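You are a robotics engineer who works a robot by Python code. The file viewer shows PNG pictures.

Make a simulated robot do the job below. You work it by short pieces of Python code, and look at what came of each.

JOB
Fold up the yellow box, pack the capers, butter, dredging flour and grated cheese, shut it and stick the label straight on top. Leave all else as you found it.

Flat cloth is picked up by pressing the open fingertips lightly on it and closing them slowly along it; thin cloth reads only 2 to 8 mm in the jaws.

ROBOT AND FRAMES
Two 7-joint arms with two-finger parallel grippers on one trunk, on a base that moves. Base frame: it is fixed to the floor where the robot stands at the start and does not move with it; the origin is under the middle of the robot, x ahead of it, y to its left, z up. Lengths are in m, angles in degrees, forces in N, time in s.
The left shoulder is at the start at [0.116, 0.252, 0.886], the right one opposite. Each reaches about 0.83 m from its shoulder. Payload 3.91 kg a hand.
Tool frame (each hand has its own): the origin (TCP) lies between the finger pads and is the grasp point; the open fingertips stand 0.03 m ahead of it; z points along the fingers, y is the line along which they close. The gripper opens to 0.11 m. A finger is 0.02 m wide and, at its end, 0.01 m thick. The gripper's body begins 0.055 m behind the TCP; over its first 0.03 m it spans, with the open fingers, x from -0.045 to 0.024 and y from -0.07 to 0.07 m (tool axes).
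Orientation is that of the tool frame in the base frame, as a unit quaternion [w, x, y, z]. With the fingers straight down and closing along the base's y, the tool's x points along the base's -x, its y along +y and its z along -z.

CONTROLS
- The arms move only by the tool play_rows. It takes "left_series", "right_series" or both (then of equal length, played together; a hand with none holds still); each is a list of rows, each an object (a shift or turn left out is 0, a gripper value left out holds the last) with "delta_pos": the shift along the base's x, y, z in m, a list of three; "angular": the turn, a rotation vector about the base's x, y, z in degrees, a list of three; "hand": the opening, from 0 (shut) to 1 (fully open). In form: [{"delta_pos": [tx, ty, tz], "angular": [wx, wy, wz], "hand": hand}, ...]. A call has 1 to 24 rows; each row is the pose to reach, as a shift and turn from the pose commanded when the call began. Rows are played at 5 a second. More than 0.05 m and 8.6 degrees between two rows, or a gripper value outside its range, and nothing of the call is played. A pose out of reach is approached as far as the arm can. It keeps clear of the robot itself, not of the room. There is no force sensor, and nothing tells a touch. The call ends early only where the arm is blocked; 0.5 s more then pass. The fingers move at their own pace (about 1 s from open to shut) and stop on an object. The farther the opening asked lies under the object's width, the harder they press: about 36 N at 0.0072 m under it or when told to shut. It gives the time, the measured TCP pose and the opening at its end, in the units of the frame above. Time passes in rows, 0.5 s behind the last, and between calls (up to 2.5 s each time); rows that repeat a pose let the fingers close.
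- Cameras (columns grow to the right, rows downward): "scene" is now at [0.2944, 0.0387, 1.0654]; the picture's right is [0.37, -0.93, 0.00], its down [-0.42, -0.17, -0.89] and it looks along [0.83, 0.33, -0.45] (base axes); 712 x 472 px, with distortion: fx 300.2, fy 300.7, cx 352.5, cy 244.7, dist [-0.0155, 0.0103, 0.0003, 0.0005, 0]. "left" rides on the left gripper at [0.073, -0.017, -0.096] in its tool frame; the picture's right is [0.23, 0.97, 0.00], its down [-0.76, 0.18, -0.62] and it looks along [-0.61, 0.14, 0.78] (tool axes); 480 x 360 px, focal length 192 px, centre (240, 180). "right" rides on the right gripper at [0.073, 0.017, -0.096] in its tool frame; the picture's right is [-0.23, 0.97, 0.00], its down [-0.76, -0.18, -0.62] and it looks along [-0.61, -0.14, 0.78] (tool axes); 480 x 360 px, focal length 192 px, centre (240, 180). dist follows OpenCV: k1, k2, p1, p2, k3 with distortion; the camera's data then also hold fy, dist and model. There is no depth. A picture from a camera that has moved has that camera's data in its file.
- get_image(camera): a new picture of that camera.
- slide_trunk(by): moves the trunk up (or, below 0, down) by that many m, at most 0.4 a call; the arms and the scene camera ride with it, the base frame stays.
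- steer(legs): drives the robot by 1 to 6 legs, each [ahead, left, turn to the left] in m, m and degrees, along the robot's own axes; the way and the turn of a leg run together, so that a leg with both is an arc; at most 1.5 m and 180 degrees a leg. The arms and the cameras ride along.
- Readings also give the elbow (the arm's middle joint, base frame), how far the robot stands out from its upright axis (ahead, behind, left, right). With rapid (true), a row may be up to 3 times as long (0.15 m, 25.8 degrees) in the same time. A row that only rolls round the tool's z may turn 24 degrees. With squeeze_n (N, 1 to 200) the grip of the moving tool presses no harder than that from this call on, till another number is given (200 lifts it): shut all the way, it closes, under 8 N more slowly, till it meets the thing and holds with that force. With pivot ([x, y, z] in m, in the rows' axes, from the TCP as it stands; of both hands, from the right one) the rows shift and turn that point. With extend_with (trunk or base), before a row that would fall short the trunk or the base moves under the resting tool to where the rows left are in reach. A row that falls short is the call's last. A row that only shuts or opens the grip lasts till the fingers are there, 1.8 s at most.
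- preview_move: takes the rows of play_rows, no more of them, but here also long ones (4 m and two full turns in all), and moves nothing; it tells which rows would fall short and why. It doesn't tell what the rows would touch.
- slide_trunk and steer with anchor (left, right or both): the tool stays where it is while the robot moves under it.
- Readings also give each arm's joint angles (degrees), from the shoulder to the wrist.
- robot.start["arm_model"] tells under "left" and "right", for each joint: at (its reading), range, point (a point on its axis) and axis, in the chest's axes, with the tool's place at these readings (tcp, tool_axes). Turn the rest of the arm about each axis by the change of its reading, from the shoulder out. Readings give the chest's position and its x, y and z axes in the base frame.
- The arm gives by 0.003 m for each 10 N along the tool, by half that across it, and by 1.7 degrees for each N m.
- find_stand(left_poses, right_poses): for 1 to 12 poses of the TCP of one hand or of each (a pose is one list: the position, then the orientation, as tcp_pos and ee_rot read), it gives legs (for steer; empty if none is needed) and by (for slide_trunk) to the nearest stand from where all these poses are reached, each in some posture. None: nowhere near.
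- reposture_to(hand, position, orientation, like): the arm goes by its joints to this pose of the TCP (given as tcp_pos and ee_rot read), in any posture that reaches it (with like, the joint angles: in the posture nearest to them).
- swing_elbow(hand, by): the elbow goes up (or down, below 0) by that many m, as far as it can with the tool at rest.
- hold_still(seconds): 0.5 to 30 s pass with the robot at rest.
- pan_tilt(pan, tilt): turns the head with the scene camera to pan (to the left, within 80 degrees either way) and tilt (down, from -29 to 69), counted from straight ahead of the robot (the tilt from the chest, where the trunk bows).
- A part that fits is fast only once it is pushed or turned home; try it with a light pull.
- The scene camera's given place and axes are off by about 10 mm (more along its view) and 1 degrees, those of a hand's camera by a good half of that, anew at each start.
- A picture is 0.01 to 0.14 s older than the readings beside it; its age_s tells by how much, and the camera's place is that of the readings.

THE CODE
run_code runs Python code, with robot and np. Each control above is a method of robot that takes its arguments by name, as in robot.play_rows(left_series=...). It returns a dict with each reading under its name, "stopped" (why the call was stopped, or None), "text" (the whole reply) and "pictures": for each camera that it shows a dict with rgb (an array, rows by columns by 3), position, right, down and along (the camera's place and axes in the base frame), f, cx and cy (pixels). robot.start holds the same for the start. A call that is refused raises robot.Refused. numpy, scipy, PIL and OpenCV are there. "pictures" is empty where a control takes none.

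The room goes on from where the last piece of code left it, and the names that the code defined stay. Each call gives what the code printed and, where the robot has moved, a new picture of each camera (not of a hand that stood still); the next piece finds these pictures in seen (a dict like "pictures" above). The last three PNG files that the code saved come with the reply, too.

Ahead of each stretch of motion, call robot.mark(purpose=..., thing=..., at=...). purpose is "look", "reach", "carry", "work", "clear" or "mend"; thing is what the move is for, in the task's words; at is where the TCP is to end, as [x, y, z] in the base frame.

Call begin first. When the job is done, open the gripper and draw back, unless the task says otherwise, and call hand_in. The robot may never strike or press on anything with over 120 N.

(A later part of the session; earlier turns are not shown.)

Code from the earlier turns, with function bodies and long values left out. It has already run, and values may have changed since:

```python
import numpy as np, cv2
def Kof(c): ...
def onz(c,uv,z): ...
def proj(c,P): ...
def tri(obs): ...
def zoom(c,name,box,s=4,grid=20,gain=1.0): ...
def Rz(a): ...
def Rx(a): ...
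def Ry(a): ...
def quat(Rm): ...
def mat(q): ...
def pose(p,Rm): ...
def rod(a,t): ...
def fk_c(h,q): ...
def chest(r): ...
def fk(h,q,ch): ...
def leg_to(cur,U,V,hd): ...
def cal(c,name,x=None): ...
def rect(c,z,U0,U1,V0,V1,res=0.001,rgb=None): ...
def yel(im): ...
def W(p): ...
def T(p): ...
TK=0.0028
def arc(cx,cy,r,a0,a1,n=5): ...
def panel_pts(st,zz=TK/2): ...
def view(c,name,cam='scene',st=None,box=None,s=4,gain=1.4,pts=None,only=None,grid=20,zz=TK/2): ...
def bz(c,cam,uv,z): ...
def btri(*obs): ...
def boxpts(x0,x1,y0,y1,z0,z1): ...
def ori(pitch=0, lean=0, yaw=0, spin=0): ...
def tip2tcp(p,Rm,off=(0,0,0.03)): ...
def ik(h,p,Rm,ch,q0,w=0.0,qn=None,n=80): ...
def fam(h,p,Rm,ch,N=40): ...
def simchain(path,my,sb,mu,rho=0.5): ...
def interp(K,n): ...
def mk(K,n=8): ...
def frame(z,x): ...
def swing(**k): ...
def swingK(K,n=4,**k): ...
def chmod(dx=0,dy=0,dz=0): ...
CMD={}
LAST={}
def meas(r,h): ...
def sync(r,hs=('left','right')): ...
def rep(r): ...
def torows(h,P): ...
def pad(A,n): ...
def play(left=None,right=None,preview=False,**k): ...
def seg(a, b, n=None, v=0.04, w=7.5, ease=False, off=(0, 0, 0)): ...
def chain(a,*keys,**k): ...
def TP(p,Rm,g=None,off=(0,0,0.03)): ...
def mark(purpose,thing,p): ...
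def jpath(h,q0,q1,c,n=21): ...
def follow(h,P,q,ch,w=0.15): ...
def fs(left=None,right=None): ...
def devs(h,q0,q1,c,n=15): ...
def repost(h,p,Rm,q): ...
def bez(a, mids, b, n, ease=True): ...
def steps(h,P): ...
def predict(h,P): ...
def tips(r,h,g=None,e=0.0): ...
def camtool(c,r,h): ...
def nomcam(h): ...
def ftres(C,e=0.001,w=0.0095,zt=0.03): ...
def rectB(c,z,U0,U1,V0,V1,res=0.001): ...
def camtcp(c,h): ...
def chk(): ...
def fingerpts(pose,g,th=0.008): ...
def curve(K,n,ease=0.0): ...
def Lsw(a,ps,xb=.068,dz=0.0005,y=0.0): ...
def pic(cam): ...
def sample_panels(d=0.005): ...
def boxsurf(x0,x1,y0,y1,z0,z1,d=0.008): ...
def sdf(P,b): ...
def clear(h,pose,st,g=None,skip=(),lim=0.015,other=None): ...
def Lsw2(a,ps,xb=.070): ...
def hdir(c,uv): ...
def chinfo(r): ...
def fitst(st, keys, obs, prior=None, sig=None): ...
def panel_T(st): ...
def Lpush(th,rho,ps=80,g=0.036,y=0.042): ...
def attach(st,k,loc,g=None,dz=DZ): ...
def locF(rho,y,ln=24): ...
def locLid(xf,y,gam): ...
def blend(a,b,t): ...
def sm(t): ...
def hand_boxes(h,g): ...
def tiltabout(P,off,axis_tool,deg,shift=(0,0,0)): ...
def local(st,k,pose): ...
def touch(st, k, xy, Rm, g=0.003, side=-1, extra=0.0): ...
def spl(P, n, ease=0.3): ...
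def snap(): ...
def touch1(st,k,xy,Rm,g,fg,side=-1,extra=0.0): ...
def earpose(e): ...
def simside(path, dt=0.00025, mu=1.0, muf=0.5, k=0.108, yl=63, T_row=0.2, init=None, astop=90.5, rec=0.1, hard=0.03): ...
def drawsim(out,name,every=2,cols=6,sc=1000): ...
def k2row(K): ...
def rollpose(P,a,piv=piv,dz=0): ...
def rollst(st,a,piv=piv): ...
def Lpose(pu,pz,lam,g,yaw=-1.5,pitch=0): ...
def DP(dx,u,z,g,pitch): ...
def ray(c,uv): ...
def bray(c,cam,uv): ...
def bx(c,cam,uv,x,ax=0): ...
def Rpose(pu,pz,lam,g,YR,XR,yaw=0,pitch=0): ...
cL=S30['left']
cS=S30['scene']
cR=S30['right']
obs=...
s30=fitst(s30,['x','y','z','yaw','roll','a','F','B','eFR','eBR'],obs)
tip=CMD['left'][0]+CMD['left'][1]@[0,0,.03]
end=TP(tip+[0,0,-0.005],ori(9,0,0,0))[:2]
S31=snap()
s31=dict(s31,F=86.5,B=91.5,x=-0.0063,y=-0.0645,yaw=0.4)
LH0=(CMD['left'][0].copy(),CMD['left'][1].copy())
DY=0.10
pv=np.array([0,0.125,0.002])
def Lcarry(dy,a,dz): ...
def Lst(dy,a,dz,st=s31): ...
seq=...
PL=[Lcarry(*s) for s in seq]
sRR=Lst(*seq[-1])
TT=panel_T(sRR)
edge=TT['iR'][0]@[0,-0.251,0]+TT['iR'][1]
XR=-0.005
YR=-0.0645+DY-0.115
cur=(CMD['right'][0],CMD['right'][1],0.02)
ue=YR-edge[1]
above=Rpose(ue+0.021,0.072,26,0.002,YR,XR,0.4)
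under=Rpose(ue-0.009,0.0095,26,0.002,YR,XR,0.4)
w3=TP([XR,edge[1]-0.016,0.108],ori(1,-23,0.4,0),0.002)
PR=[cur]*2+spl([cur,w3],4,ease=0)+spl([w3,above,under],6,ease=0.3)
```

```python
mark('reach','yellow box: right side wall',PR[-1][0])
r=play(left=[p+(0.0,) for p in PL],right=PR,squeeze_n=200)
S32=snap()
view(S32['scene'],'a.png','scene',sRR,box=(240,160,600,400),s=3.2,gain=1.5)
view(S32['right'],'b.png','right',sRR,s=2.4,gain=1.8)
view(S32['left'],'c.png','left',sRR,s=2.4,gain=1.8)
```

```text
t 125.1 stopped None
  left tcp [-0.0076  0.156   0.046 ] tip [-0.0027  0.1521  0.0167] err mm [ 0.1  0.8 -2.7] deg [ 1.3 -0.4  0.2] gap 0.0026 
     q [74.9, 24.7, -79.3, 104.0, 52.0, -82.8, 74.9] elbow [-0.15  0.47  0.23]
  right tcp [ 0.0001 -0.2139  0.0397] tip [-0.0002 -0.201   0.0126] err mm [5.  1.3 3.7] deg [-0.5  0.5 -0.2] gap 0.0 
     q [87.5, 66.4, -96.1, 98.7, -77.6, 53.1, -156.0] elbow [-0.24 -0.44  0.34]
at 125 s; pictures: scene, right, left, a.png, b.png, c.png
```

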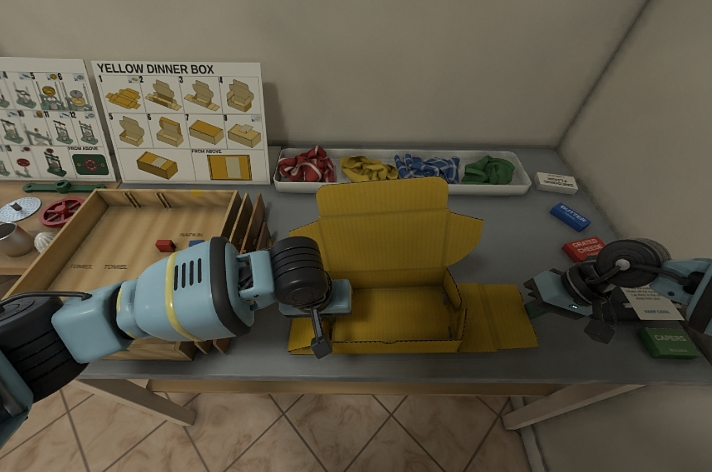

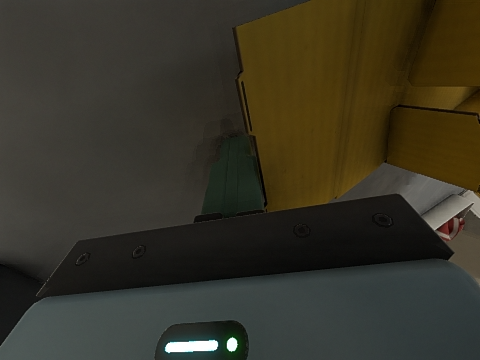

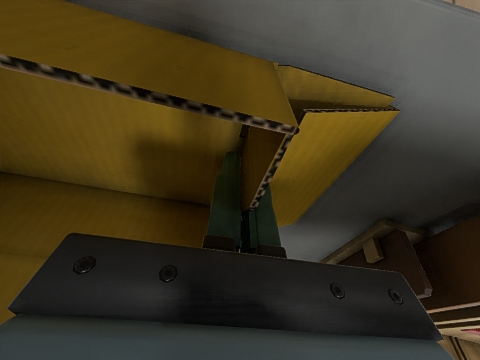

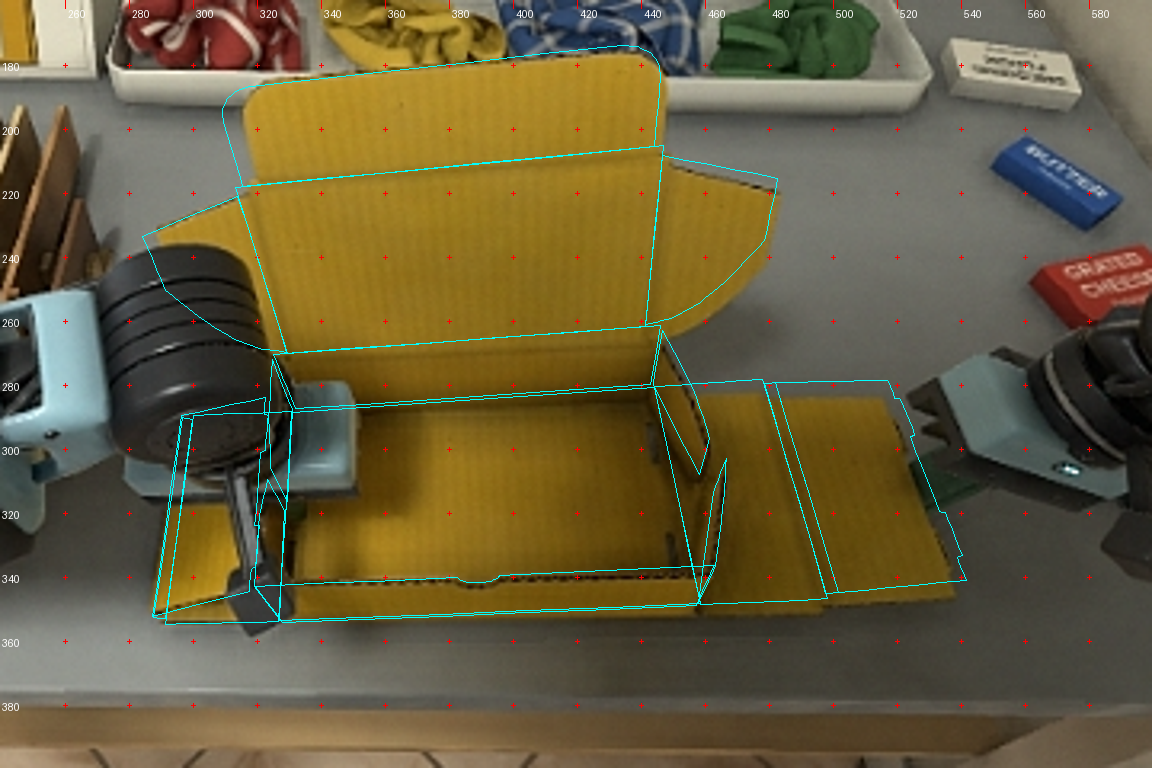

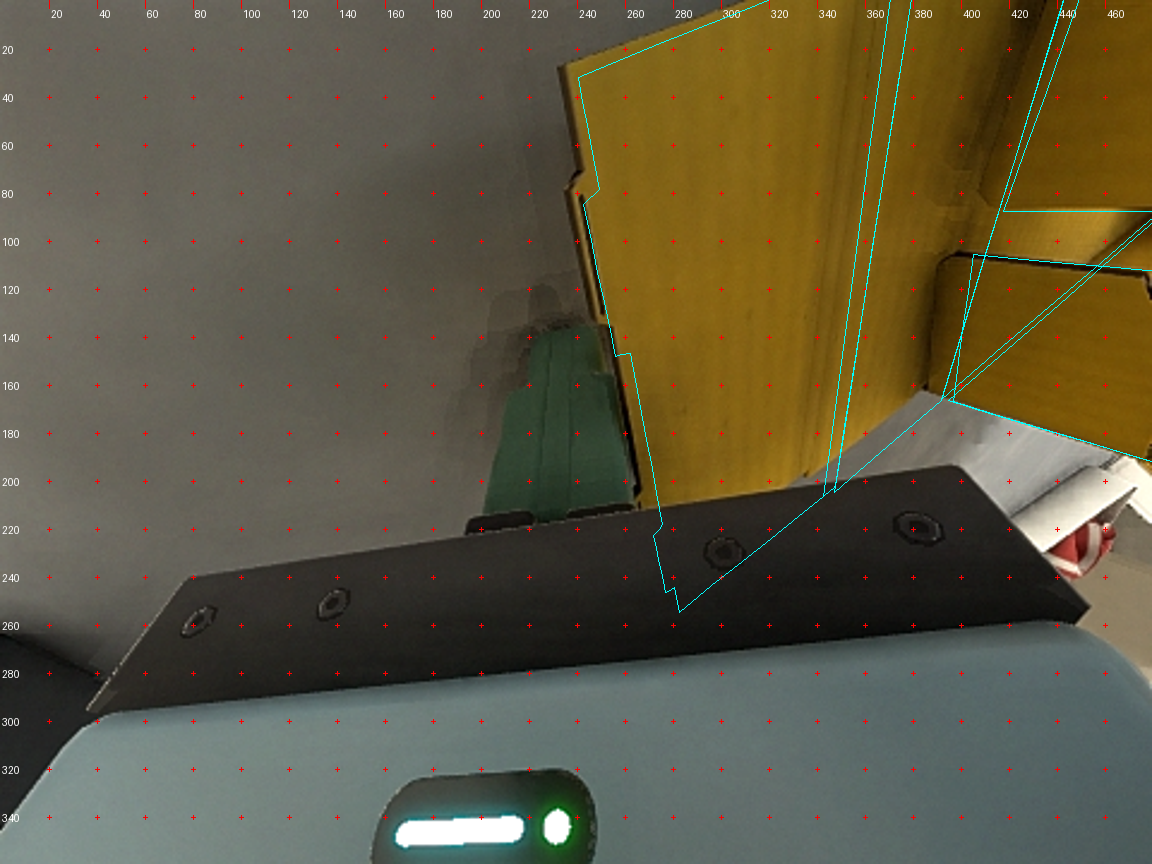

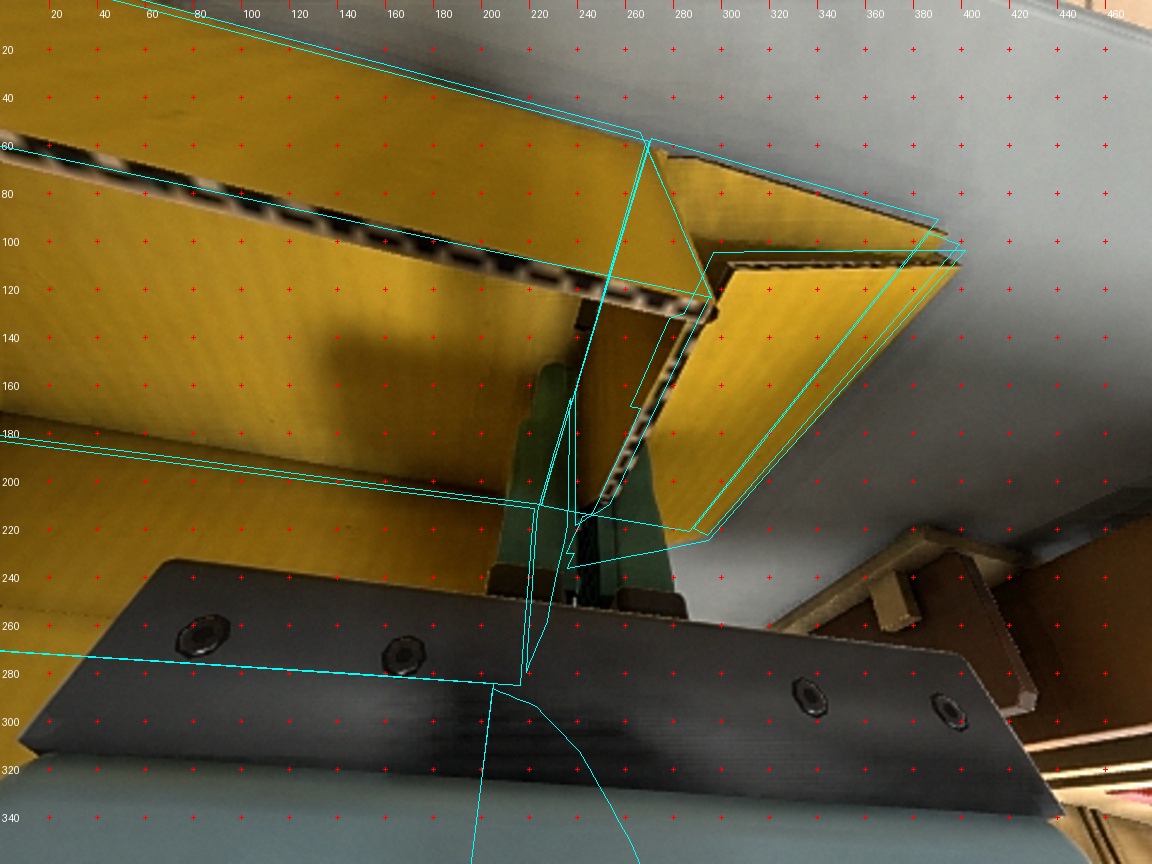

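```python
print(btri((S32['right'],'right',(233.5,27)),(S32['scene'],'scene',(538,346))))
KA=[(0.117,0.014,26,0.002),(0.111,0.028,26,0.002),(0.102,0.046,27,0.002),(0.089,0.064,29,0.002),(0.073,0.080,31,0.008),(0.054,0.091,33,0.021),(0.033,0.098,35,0.036),(0.011,0.100,37,0.050),(-0.010,0.098,38,0.060),(-0.026,0.091,38,0.064),(-0.037,0.080,36,0.062),(-0.042,0.069,32,0.058)]
XR=-0.007;YR=-0.0785
PR=[Rpose(*k,YR,XR,0.4) for k in KA]
PL=[Lcarry(0.10,a,dz) for a,dz in ((7.5,0.005),(5,0.005),(2.4,0.004),(0.6,0.002),(0,0.0005))]
print(steps('left',PL),steps('right',PR));predict('right',PR)
sF=dict(s31,y=-0.0645+DY,oR=90,sR=53,iR=43,eFR=90,eBR=90)
print(clear('right',PR[-1],sF,lim=0.03,other=PL[-1]+(0.003,)))
mark('work','yellow box: right side wall',PR[-1][0])
r=play(left=PL,right=PR)
S33=snap()
view(S33['scene'],'a.png','scene',sF,box=(270,200,530,380),s=4.5,gain=1.6)
view(S33['right'],'b.png','right',sF,s=2.4,gain=1.8)
```

```text
(array([-0.0691, -0.2081,  0.0612]), array([0.0016, 0.0016]))
(np.float64(0.005), np.float64(2.6)) (np.float64(0.021), np.float64(4.0))
right err 0.0 margin [85. 79. 54. 35. 74. 56. 17.] step 5.0 end [  75.   56.  -76.  109.  -90.   58. -134.] elbow end [-0.21 -0.41  0.29] y range -0.45 -0.41
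lid:rail:30 eFR:f-tip:6 eBR:f-tip:6 oR:f-tip:3 sR:f-:19 iR:f+tip:-1 dR:plug:15
t 127.9 stopped None
  left tcp [-0.0079  0.1501  0.0352] tip [-0.0026  0.1502  0.0057] err mm [-0.3  0.5  2.4] deg [ 0.3 -1.3  0.1] gap 0.0026 
     q [76.2, 19.6, -82.8, 99.9, 49.0, -88.6, 76.5] elbow [-0.14  0.44  0.23]
  right tcp [-0.002  -0.0769  0.0814] tip [-0.0024 -0.0611  0.0559] err mm [4.7 0.1 2.3] deg [-0.2  0.5  0.1] gap 0.0585 
     q [90.5, 55.6, -95.2, 107.4, -83.0, 49.4, -135.4] elbow [-0.18 -0.4   0.34]
at 128 s; pictures: scene, right, left, a.png, b.png
```

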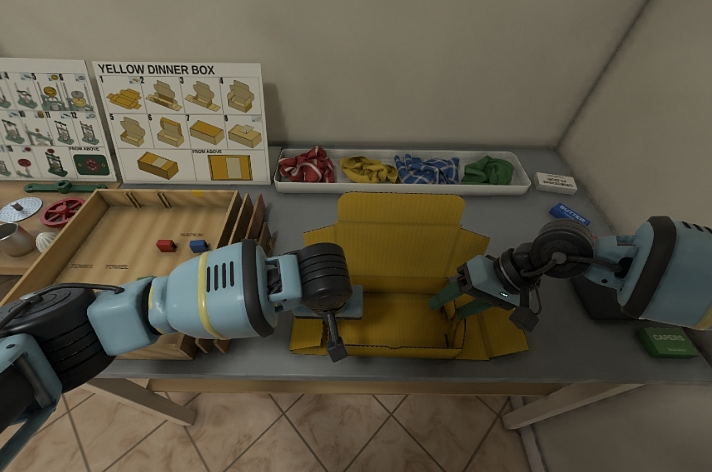

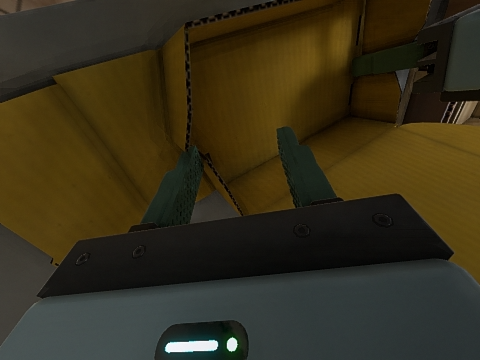

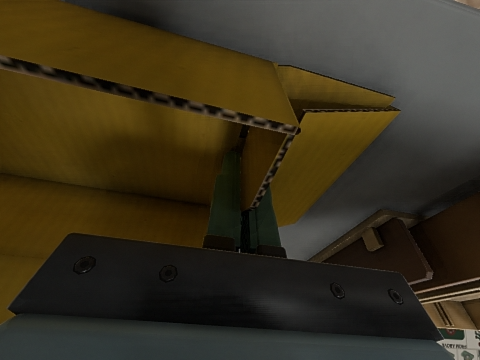

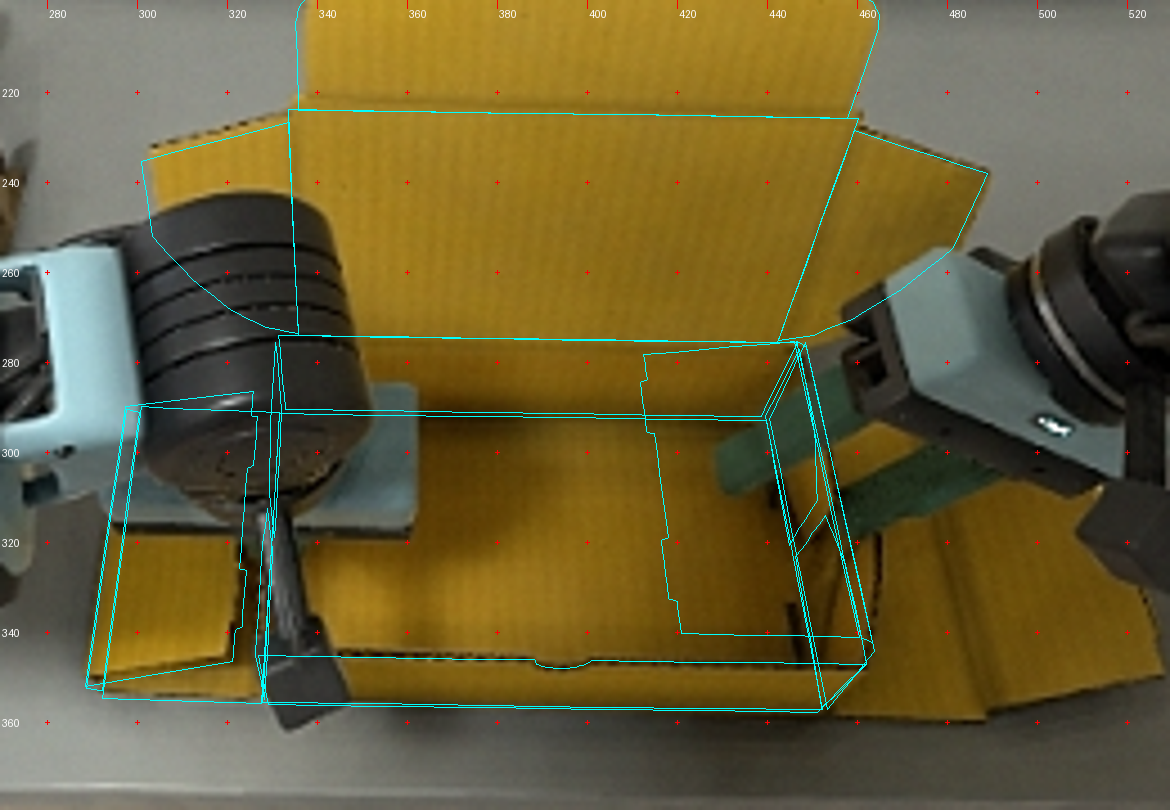

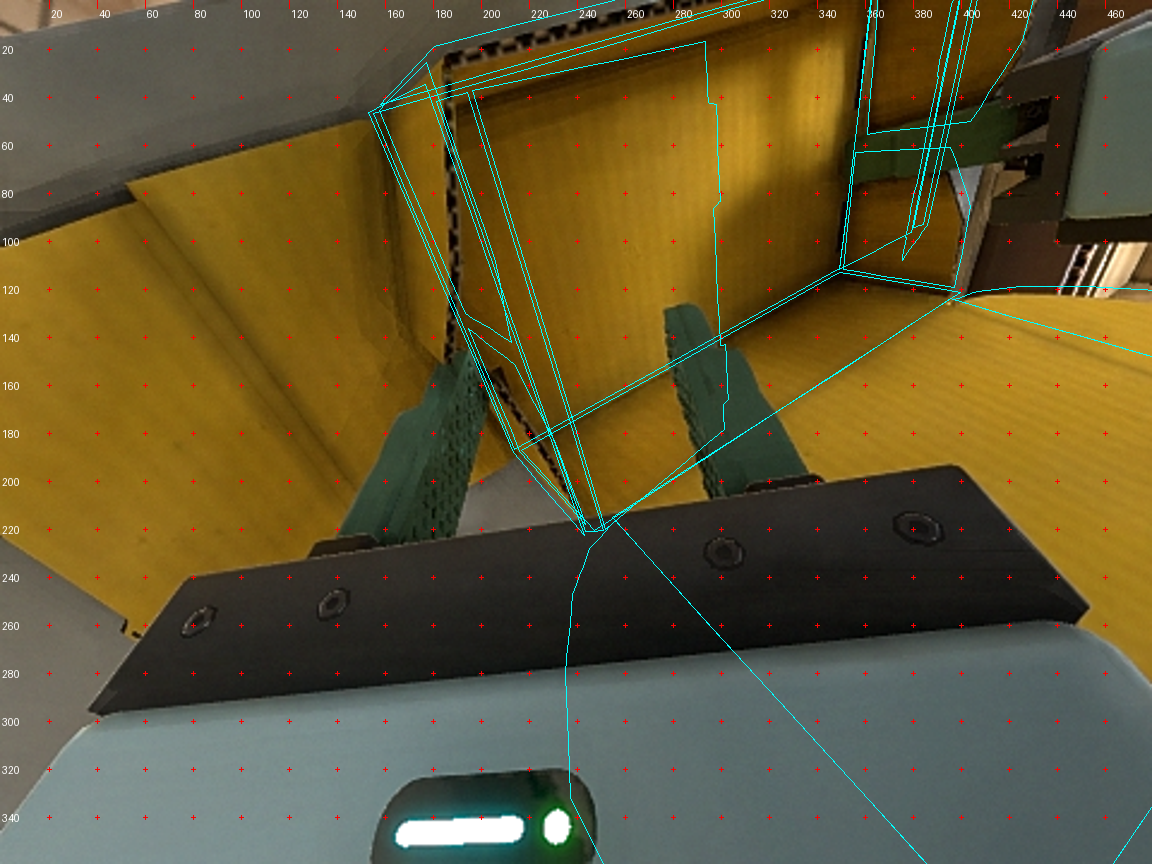

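```python
cL=S33['left'];cS=S33['scene'];cR=S33['right']
zoom(cR,'a.png',(130,10,290,220),s=5,gain=2.4,grid=10)
zoom(cS,'b.png',(420,265,540,370),s=9,gain=2.0,grid=10)
```

```text
at 128 s; pictures: a.png, b.png
```

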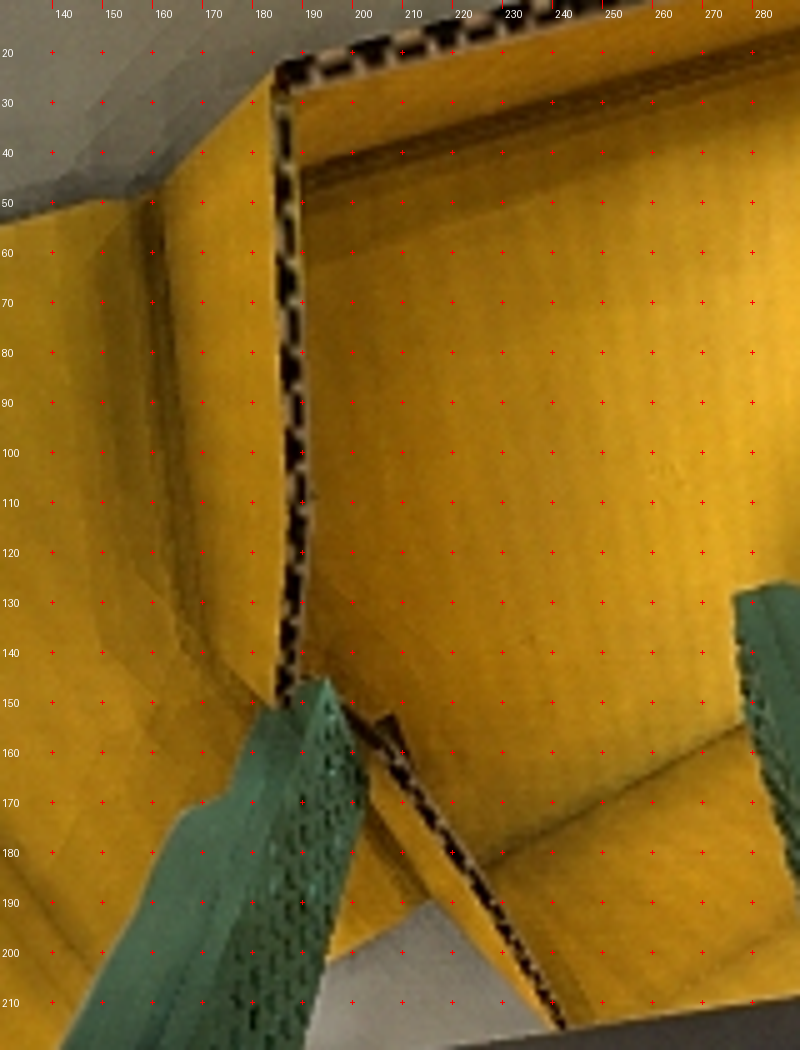

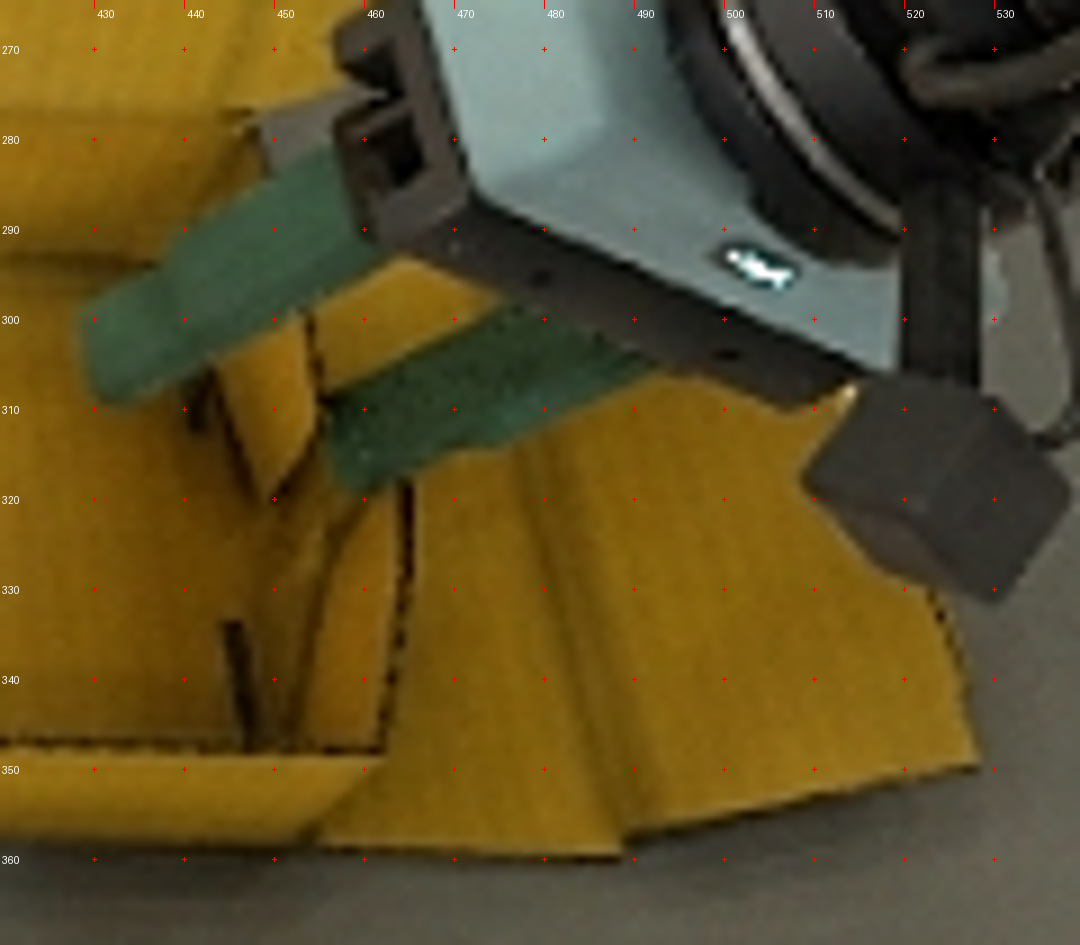

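```python
obs=[(cS,'scene','F',(-0.1328,-0.1124),(461.8,347.7)),(cS,'scene','oR',(-0.068,-0.18),(488.7,359.5)),(cS,'scene','iR',(-0.0615,-0.251),(528,349.5)),(cS,'scene','B',(0.1335,-0.1124),(447.5,278)),(cS,'scene','eBR',(0.0695,-0.176),(449.5,320)),(cS,'scene','eFR',(-0.115,-0.176),(464.5,317)),
(cR,'right','oR',(-0.068,-0.18),(52.5,76)),(cR,'right','F',(-0.1328,-0.1124),(186.5,24)),(cR,'right','base',(-0.0675,-0.115),(157,49.5)),(cR,'right','base',(0.0675,-0.115),(215,189.5)),(cR,'right','eFR',(-0.115,-0.176),(186.5,152)),(cR,'right','eFR',(-0.1275,-0.151),(189.5,110)),(cR,'right','base',(0.066,0.111,TK),(350,112)),(cR,'right','eBL',(0.13,0.1124),(399,121))]
s33=fitst(dict(sF,oR=0,sR=12,iR=12,eFR=72,eBR=78),['x','y','z','yaw','F','B','eFR','eBR','iR'],obs)
view(cR,'a.png','right',s33,s=2.4,gain=1.8)
pr=meas(LAST['r'],'right');print(clear('right',(pr[0],pr[1],0.0585),s33,lim=0.02))
```

```text
{'x': -0.0045, 'y': 0.0356, 'z': 0.0018, 'yaw': -0.2, 'F': 87.2, 'B': 94.0, 'eFR': 72.2, 'eBR': 81.0, 'iR': 11.2} [-0.0, -1.9, -1.4, -1.9, 0.8, 0.1, -0.1, -1.9, 0.0, 0.1, -0.8, -1.7, 2.4, -1.1, -1.6, -2.2, 0.1, -2.1, -0.5, -1.4, 0.3, -0.5, -1.1, 4.6, -0.7, 1.8, -0.4, -1.2]
lid:rail:19 eFR:f-tip:1 eBR:f-tip:-3 dR:plug:9
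at 128 s; pictures: a.png
```

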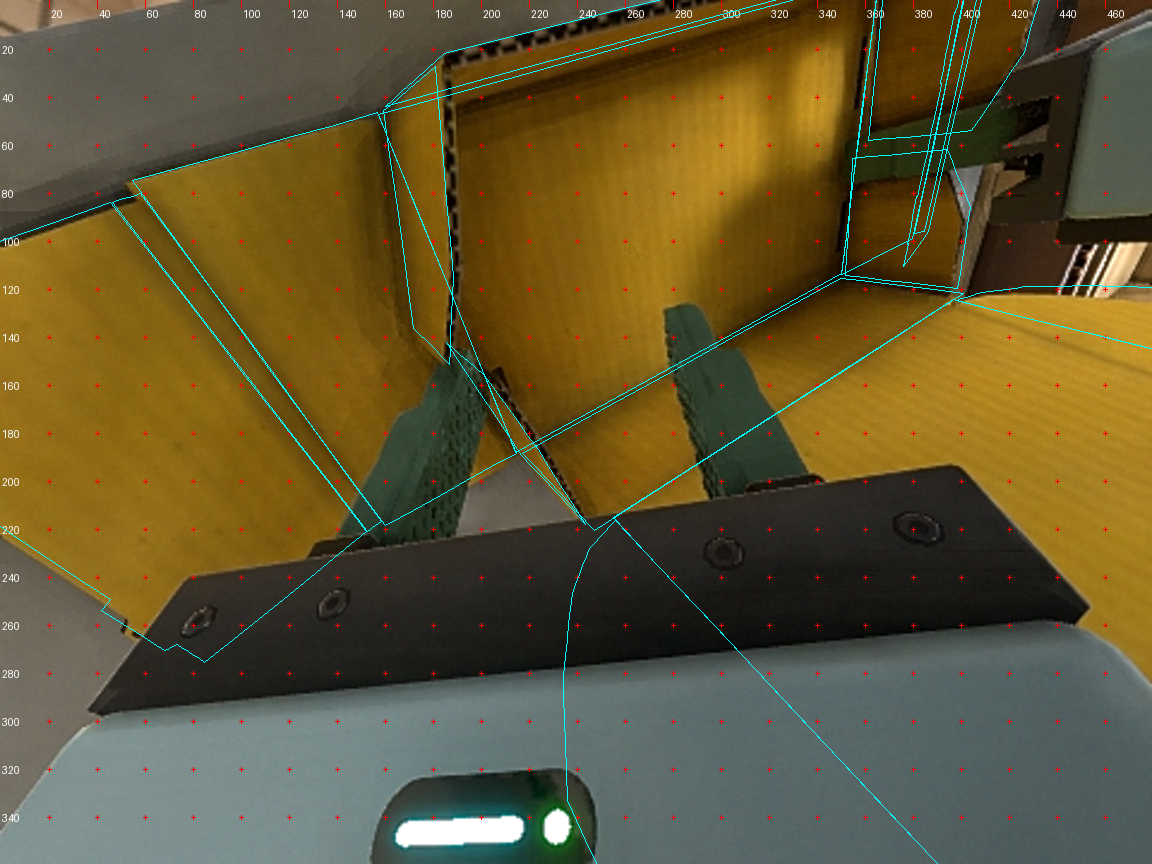

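```python
cur=(CMD['right'][0],CMD['right'][1],0.058)
xc=-0.0045;ye=0.0356-0.1124
m1=(cur[0]+[-0.002,-0.012,-0.001],ori(1,-29,0.4,0),0.062)
pre=TP([xc+0.001,ye-0.002,0.019],ori(20,0,0,0),0.058)
fin=TP([xc+0.001,ye,0.018],ori(20,0,0,0),0.0)
mm=TP([xc-0.002,ye-0.002,0.036],ori(11,-13,0,0),0.064)
PR=[m1]+spl([m1,mm,pre],5,ease=0.2)+[(fin[0],fin[1],0.04),fin]
print(steps('right',PR));predict('right',PR)
for p in PR[:-1]: print((p[0]+p[1]@[0,0,.03]).round(3),clear('right',p,s33,lim=0.012,other=CMD['left']+(0.003,)))
mark('mend','yellow box: right ears',PR[-1][0])
r=play(right=PR,squeeze_n=14)
S34=snap()
s34=dict(s33,eFR=90,eBR=90,B=91.5,z=0)
view(S34['scene'],'a.png','scene',s34,box=(270,200,550,380),s=4.2,gain=1.6)
view(S34['right'],'b.png','right',s34,s=2.4,gain=1.8)
```

```text
(np.float64(0.012), np.float64(7.6))
right err 0.0 margin [80. 69. 47. 24. 27. 41. 40.] step 11.0 end [  88.   46. -100.  120. -137.   74.  -94.] elbow end [-0.15 -0.36  0.31] y range -0.41 -0.36
[-0.008 -0.074  0.052] eFR:f-tip:3
[-0.008 -0.076  0.047] eFR:f-tip:6
[-0.007 -0.078  0.041] eFR:f-tip:9
[-0.006 -0.079  0.034] eFR:f-tip:11
[-0.005 -0.079  0.026] eFR:f-tip:11
[-0.003 -0.079  0.019] base:f+tip:11 eFR:f-tip:9 oR:f-tip:11
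[-0.003 -0.077  0.018] base:f+tip:10 eFR:f-tip:-2 eBR:f-tip:7 oR:f-tip:10
t 132.9 stopped None
  left tcp [-0.0079  0.1498  0.0352] tip [-0.0027  0.15    0.0057] err mm [-0.2  0.2  2.4] deg [ 0.2 -1.1  0.1] gap 0.0026 
     q [76.2, 19.5, -82.8, 99.9, 49.1, -88.7, 76.5] elbow [-0.14  0.44  0.23]
  right tcp [-0.011  -0.0772  0.0491] tip [-0.0009 -0.0774  0.0209] err mm [ 2.8 -0.4  2.9] deg [-0.1  0.3 -0.5] gap 0.0025 
     q [94.2, 44.5, -106.7, 119.6, -134.1, 71.1, -90.9] elbow [-0.14 -0.36  0.33]
at 133 s; pictures: scene, right, a.png, b.png
```

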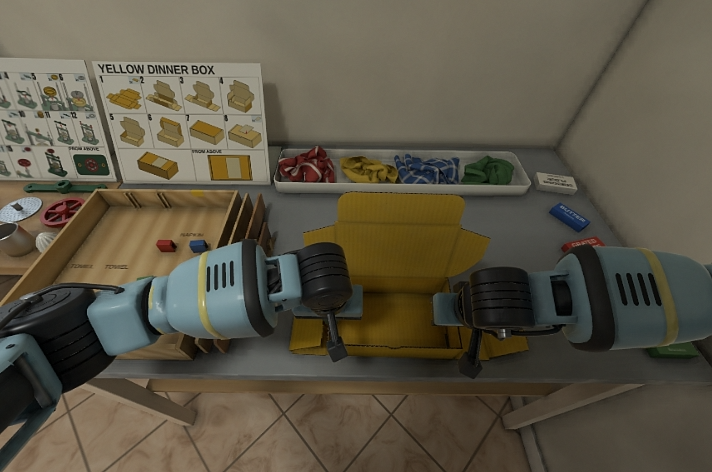

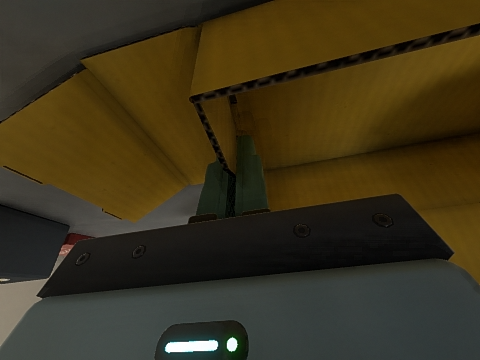

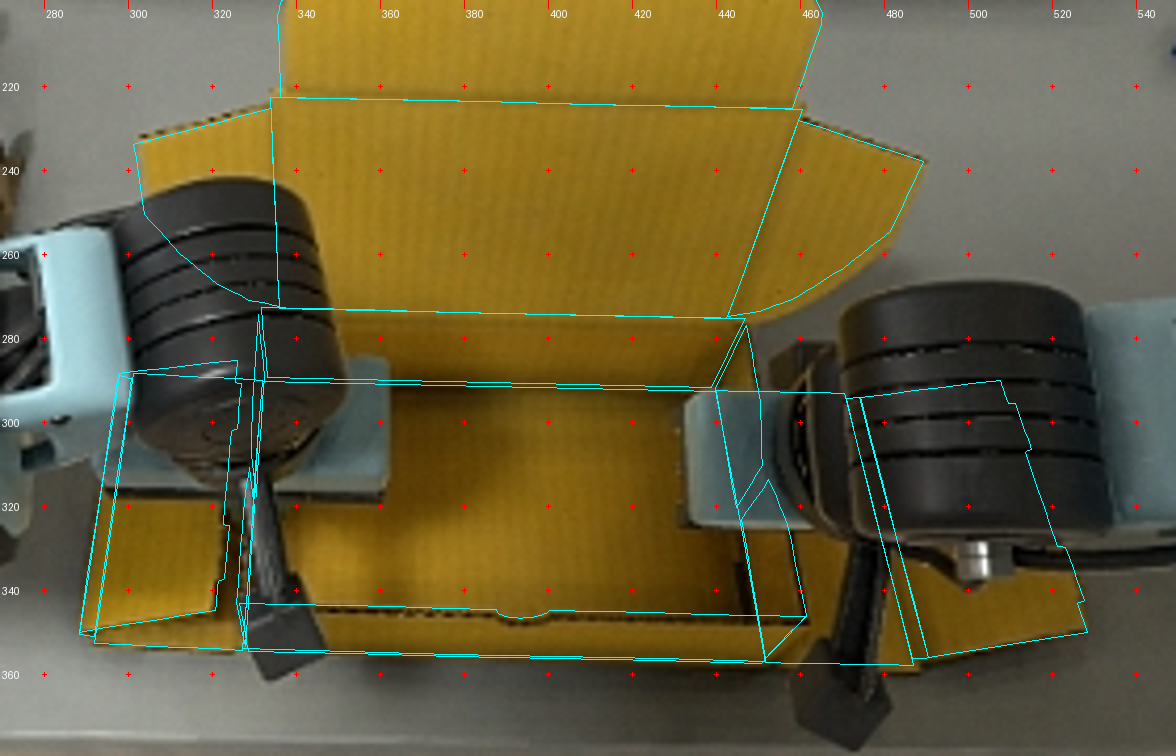

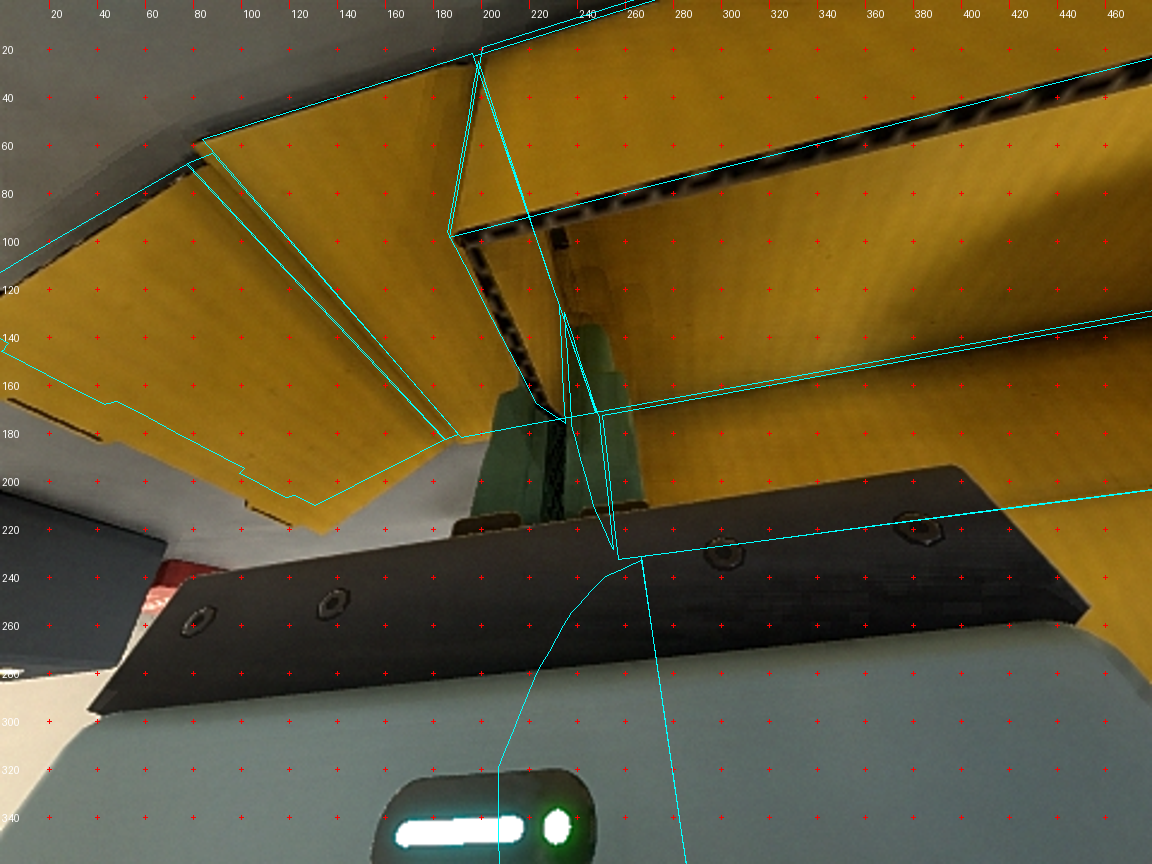

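```python
Lc=(CMD['left'][0],CMD['left'][1]);tipL=Lc[0]+Lc[1]@[0,0,.03];print(tipL)
tipR=CMD['right'][0]+CMD['right'][1]@[0,0,.03]
Rend=TP(tipR+[0.001,0,-0.009],ori(16,0,0,0))[:2]
PR=[CMD['right']]*2+[p[:2] for p in seg(CMD['right'],Rend,3,off=(0,0,.03))]
PL=[(Lc[0]+[0,-0.0005,0.002],Lc[1],0.007),(Lc[0]+[0,-0.001,0.005],Lc[1],0.007),(Lc[0]+[0,-0.001,0.009],Lc[1],0.007),(Lc[0]+[0,-0.001,0.018],Lc[1],0.007)]
u1=TP([tipL[0]-0.001,tipL[1]-0.001,0.065],ori(8,0,0,0),0.007)
u2=TP([tipL[0]-0.003,tipL[1]+0.001,0.10],ori(6,5,0,0),0.008)
u3=TP([tipL[0]-0.004,tipL[1]+0.012,0.122],ori(4,14,0,0),0.045)
PL+=spl([PL[-1],u1,u2,u3],7,ease=0.3)
print(steps('left',PL));predict('left',PL)
print([round(p[2],3) for p in PL],[round((p[0]+p[1]@[0,0,.03])[2],3) for p in PL])
print(clear('left',PL[-1],s34,lim=0.04))
mark('clear','yellow box: left ears',PL[-1][0])
r=play(left=PL,right=PR,squeeze_n=16)
S35=snap()
s35=dict(s34,F=90,oL=30,sL=10,iL=85)
view(S35['scene'],'a.png','scene',s35,box=(270,200,550,380),s=4.2,gain=1.6)
view(S35['left'],'b.png','left',s35,s=2.4,gain=1.8)
view(S35['right'],'c.png','right',s35,s=2.4,gain=1.8)
```

```text
[-0.003   0.1496  0.0031]
(np.float64(0.018), np.float64(5.0))
left err 0.0 margin [76. 43. 58. 34. 87. 27. 90.] step 4.0 end [ 94.  31. -84. 110.  77. -78.  77.] elbow end [-0.12  0.51  0.33] y range 0.44 0.51
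[0.007, 0.007, 0.007, 0.007, 0.007, 0.007, 0.007, 0.007, 0.008, 0.022, 0.045] [np.float64(0.005), np.float64(0.008), np.float64(0.012), np.float64(0.021), np.float64(0.033), np.float64(0.049), np.float64(0.065), np.float64(0.083), np.float64(0.099), np.float64(0.112), np.float64(0.122)]

t 136.1 stopped None
  left tcp [-0.0104  0.1706  0.1492] tip [-0.008   0.1638  0.1201] err mm [-1.3  1.8 -1.8] deg [ 0.8 -0.5  0.3] gap 0.0455 
     q [79.8, 28.0, -68.0, 110.2, 67.5, -91.0, 73.2] elbow [-0.14  0.49  0.26]
  right tcp [-0.0094 -0.0759  0.0467] tip [-0.0013 -0.0761  0.0178] err mm [1.3 0.9 8.9] deg [-0.2  0.2 -0.4] gap 0.0025 
     q [94.7, 43.8, -106.1, 117.1, -128.4, 70.4, -94.4] elbow [-0.14 -0.36  0.34]
at 136 s; pictures: scene, right, left, a.png, b.png, c.png
```

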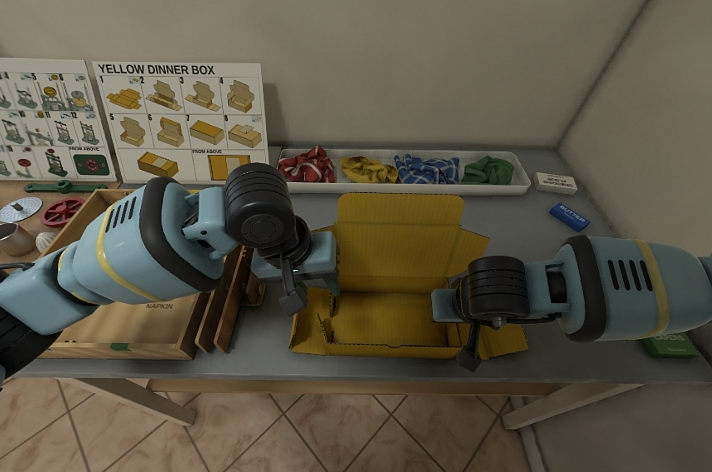

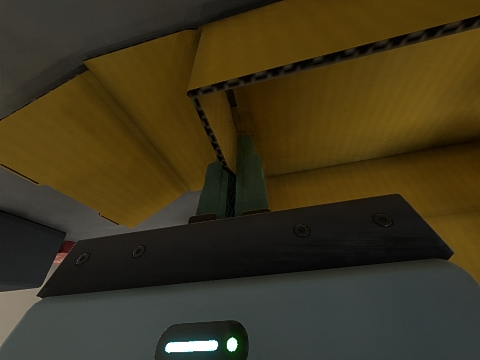

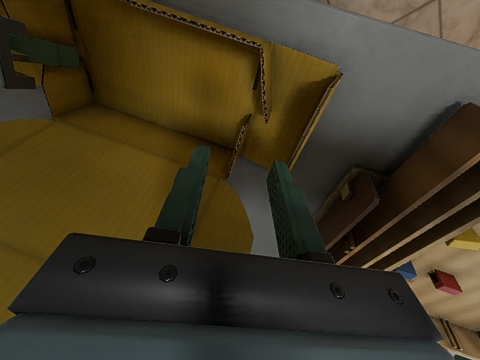

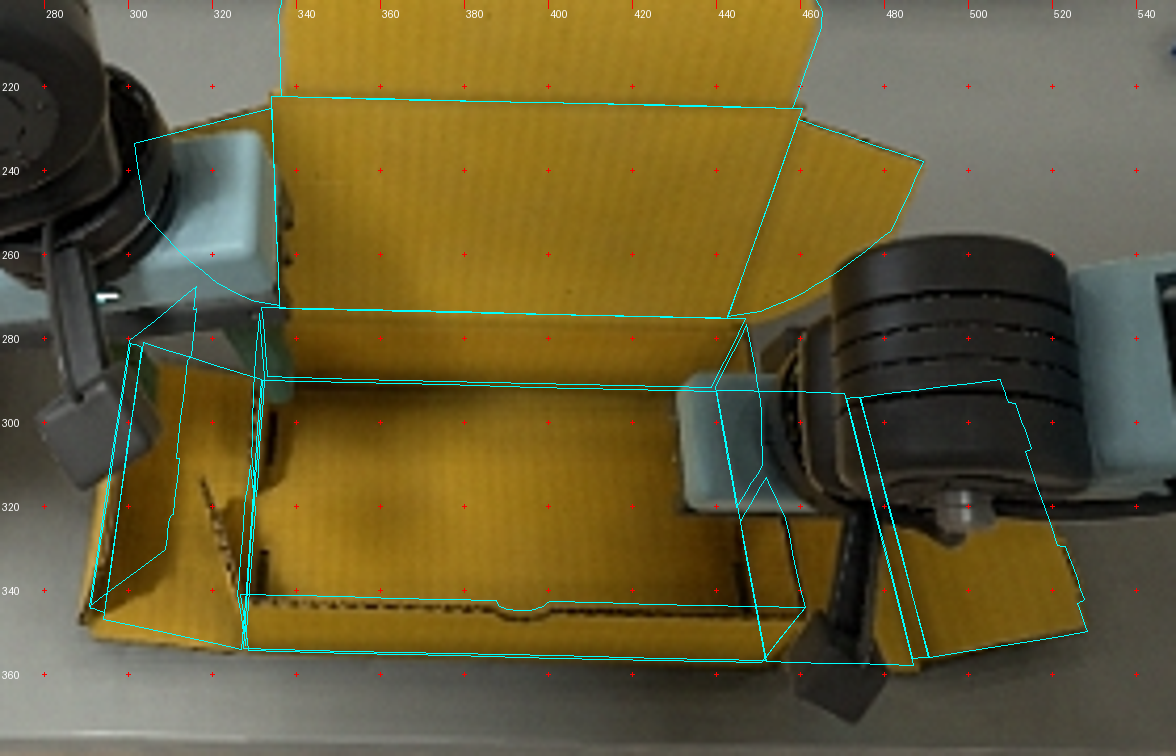

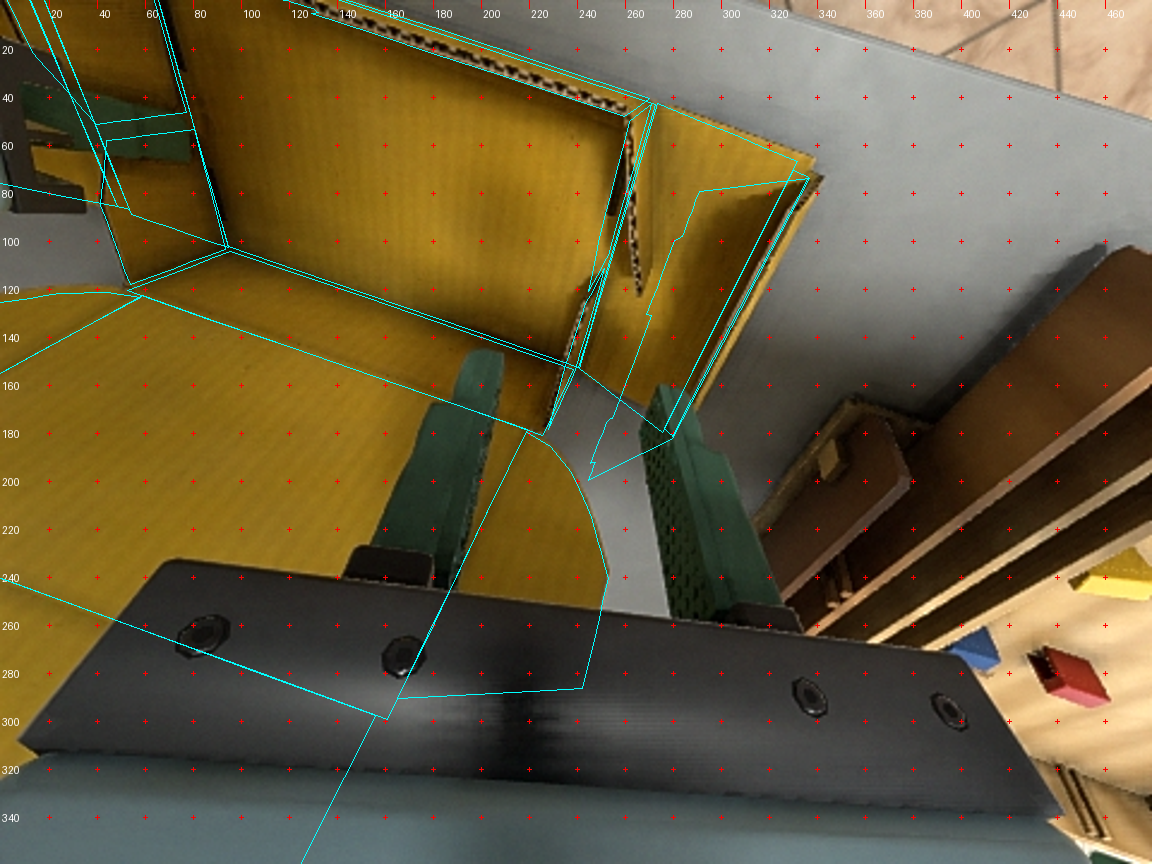

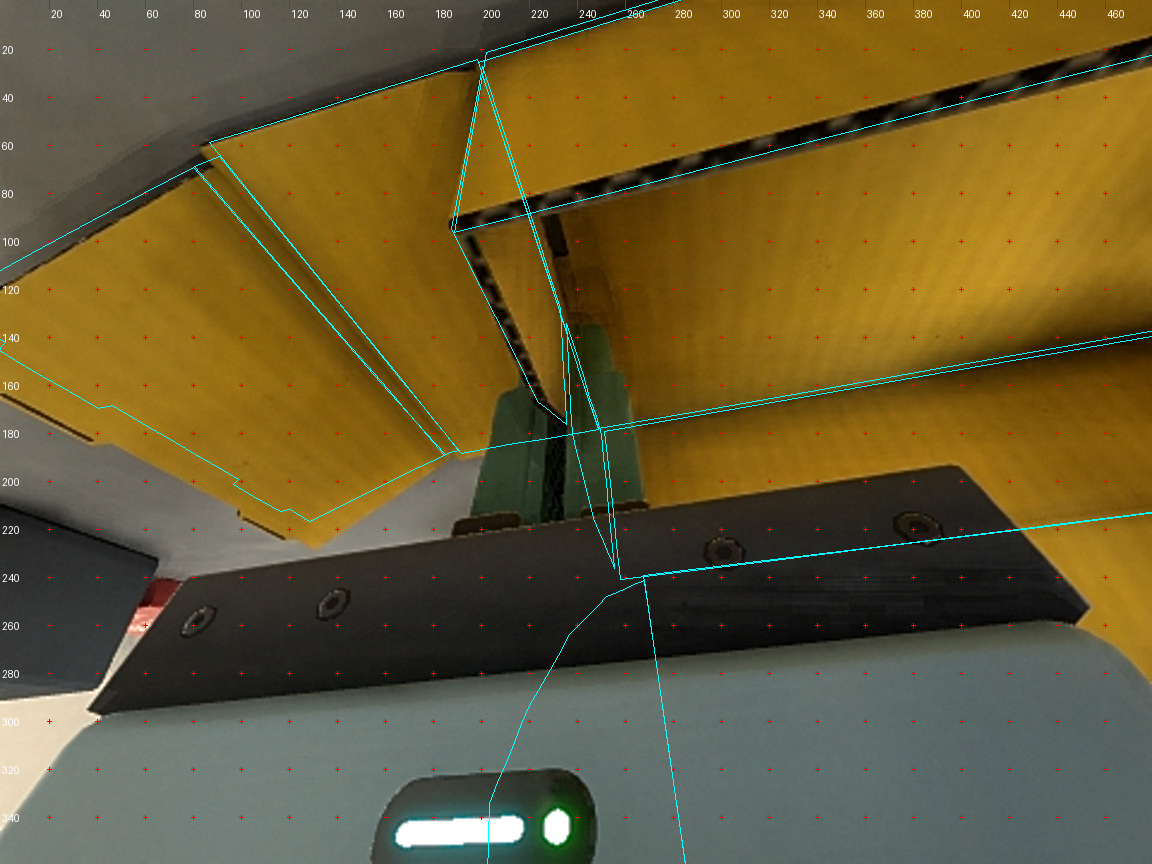

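```python
cL=S35['left'];cS=S35['scene']
print('panel',btri((cL,'left',(336,75)),(cS,'scene',(294,335))),bx(cL,'left',(342,72),-0.0695).round(4),bx(cL,'left',(338,66),-0.072).round(4))
for uv in [(352,167),(318,212),(385,172)]: print(uv,bz(cL,'left',uv,0.001).round(3))
for uv in [(460,103),(365,172),(378,200)]: print(uv,[bz(cL,'left',uv,z).round(3) for z in (0.02,0.05,0.075)])
cur=(CMD['left'][0],CMD['left'][1],0.045)
def OP(x,y,z,g,pitch,lean): return TP([x,y,z],ori(pitch,lean,0,0),g,off=(0,g/2,0.03))
d1=OP(-0.006,0.184,0.075,0.045,8,9);d2=OP(-0.006,0.181,0.042,0.045,11,4);d3=OP(-0.006,0.168,0.035,0.045,12,1);d4=OP(-0.006,0.146,0.035,0.045,12,0)
PL=spl([cur,d1,d2,d3,d4],8,ease=0.4)
print(steps('left',PL));predict('left',PL)
sx=dict(s35,F=88,oL=12,sL=5,iL=78,eFL=70,eBL=88)
for p in PL: print((p[0]+p[1]@[0,0.0225,.03]).round(3),clear('left',p,sx,lim=0.012))
```

```text
panel (array([-0.0762,  0.1991,  0.099 ]), array([0.0008, 0.0008])) [-0.0695  0.2201  0.025 ] [-0.072   0.216   0.0176]
(352, 167) [0.029 0.297 0.001]
(318, 212) [0.126 0.301 0.001]
(385, 172) [0.02  0.337 0.001]
(460, 103) [array([-0.074,  0.327,  0.02 ]), array([-0.077,  0.305,  0.05 ]), array([-0.079,  0.287,  0.075])]
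(365, 172) [array([0.019, 0.304, 0.02 ]), array([0.003, 0.285, 0.05 ]), array([-0.01 ,  0.27 ,  0.075])]
(378, 200) [array([0.052, 0.344, 0.02 ]), array([0.031, 0.32 , 0.05 ]), array([0.014, 0.3  , 0.075])]
(np.float64(0.019), np.float64(3.3))
left err 0.0 margin [83. 40. 55. 34. 96. 27. 87.] step 4.0 end [ 87.  17. -92. 102.  56. -85.  85.] elbow end [-0.11  0.43  0.28] y range 0.43 0.49
[-0.007  0.184  0.106] 
[-0.006  0.184  0.092] 
[-0.006  0.184  0.077] 
[-0.006  0.184  0.059] eFL:f+tip:12
[-0.006  0.181  0.043] eFL:f+tip:9
[-0.006  0.17   0.035] eFL:f+tip:-2
[-0.006  0.157  0.035] eFL:f+:-2 eBL:f+tip:4
[-0.006  0.146  0.035] eFL:f+:6 eBL:f+tip:-5
at 136 s; pictures: none, as the robot has not moved
```

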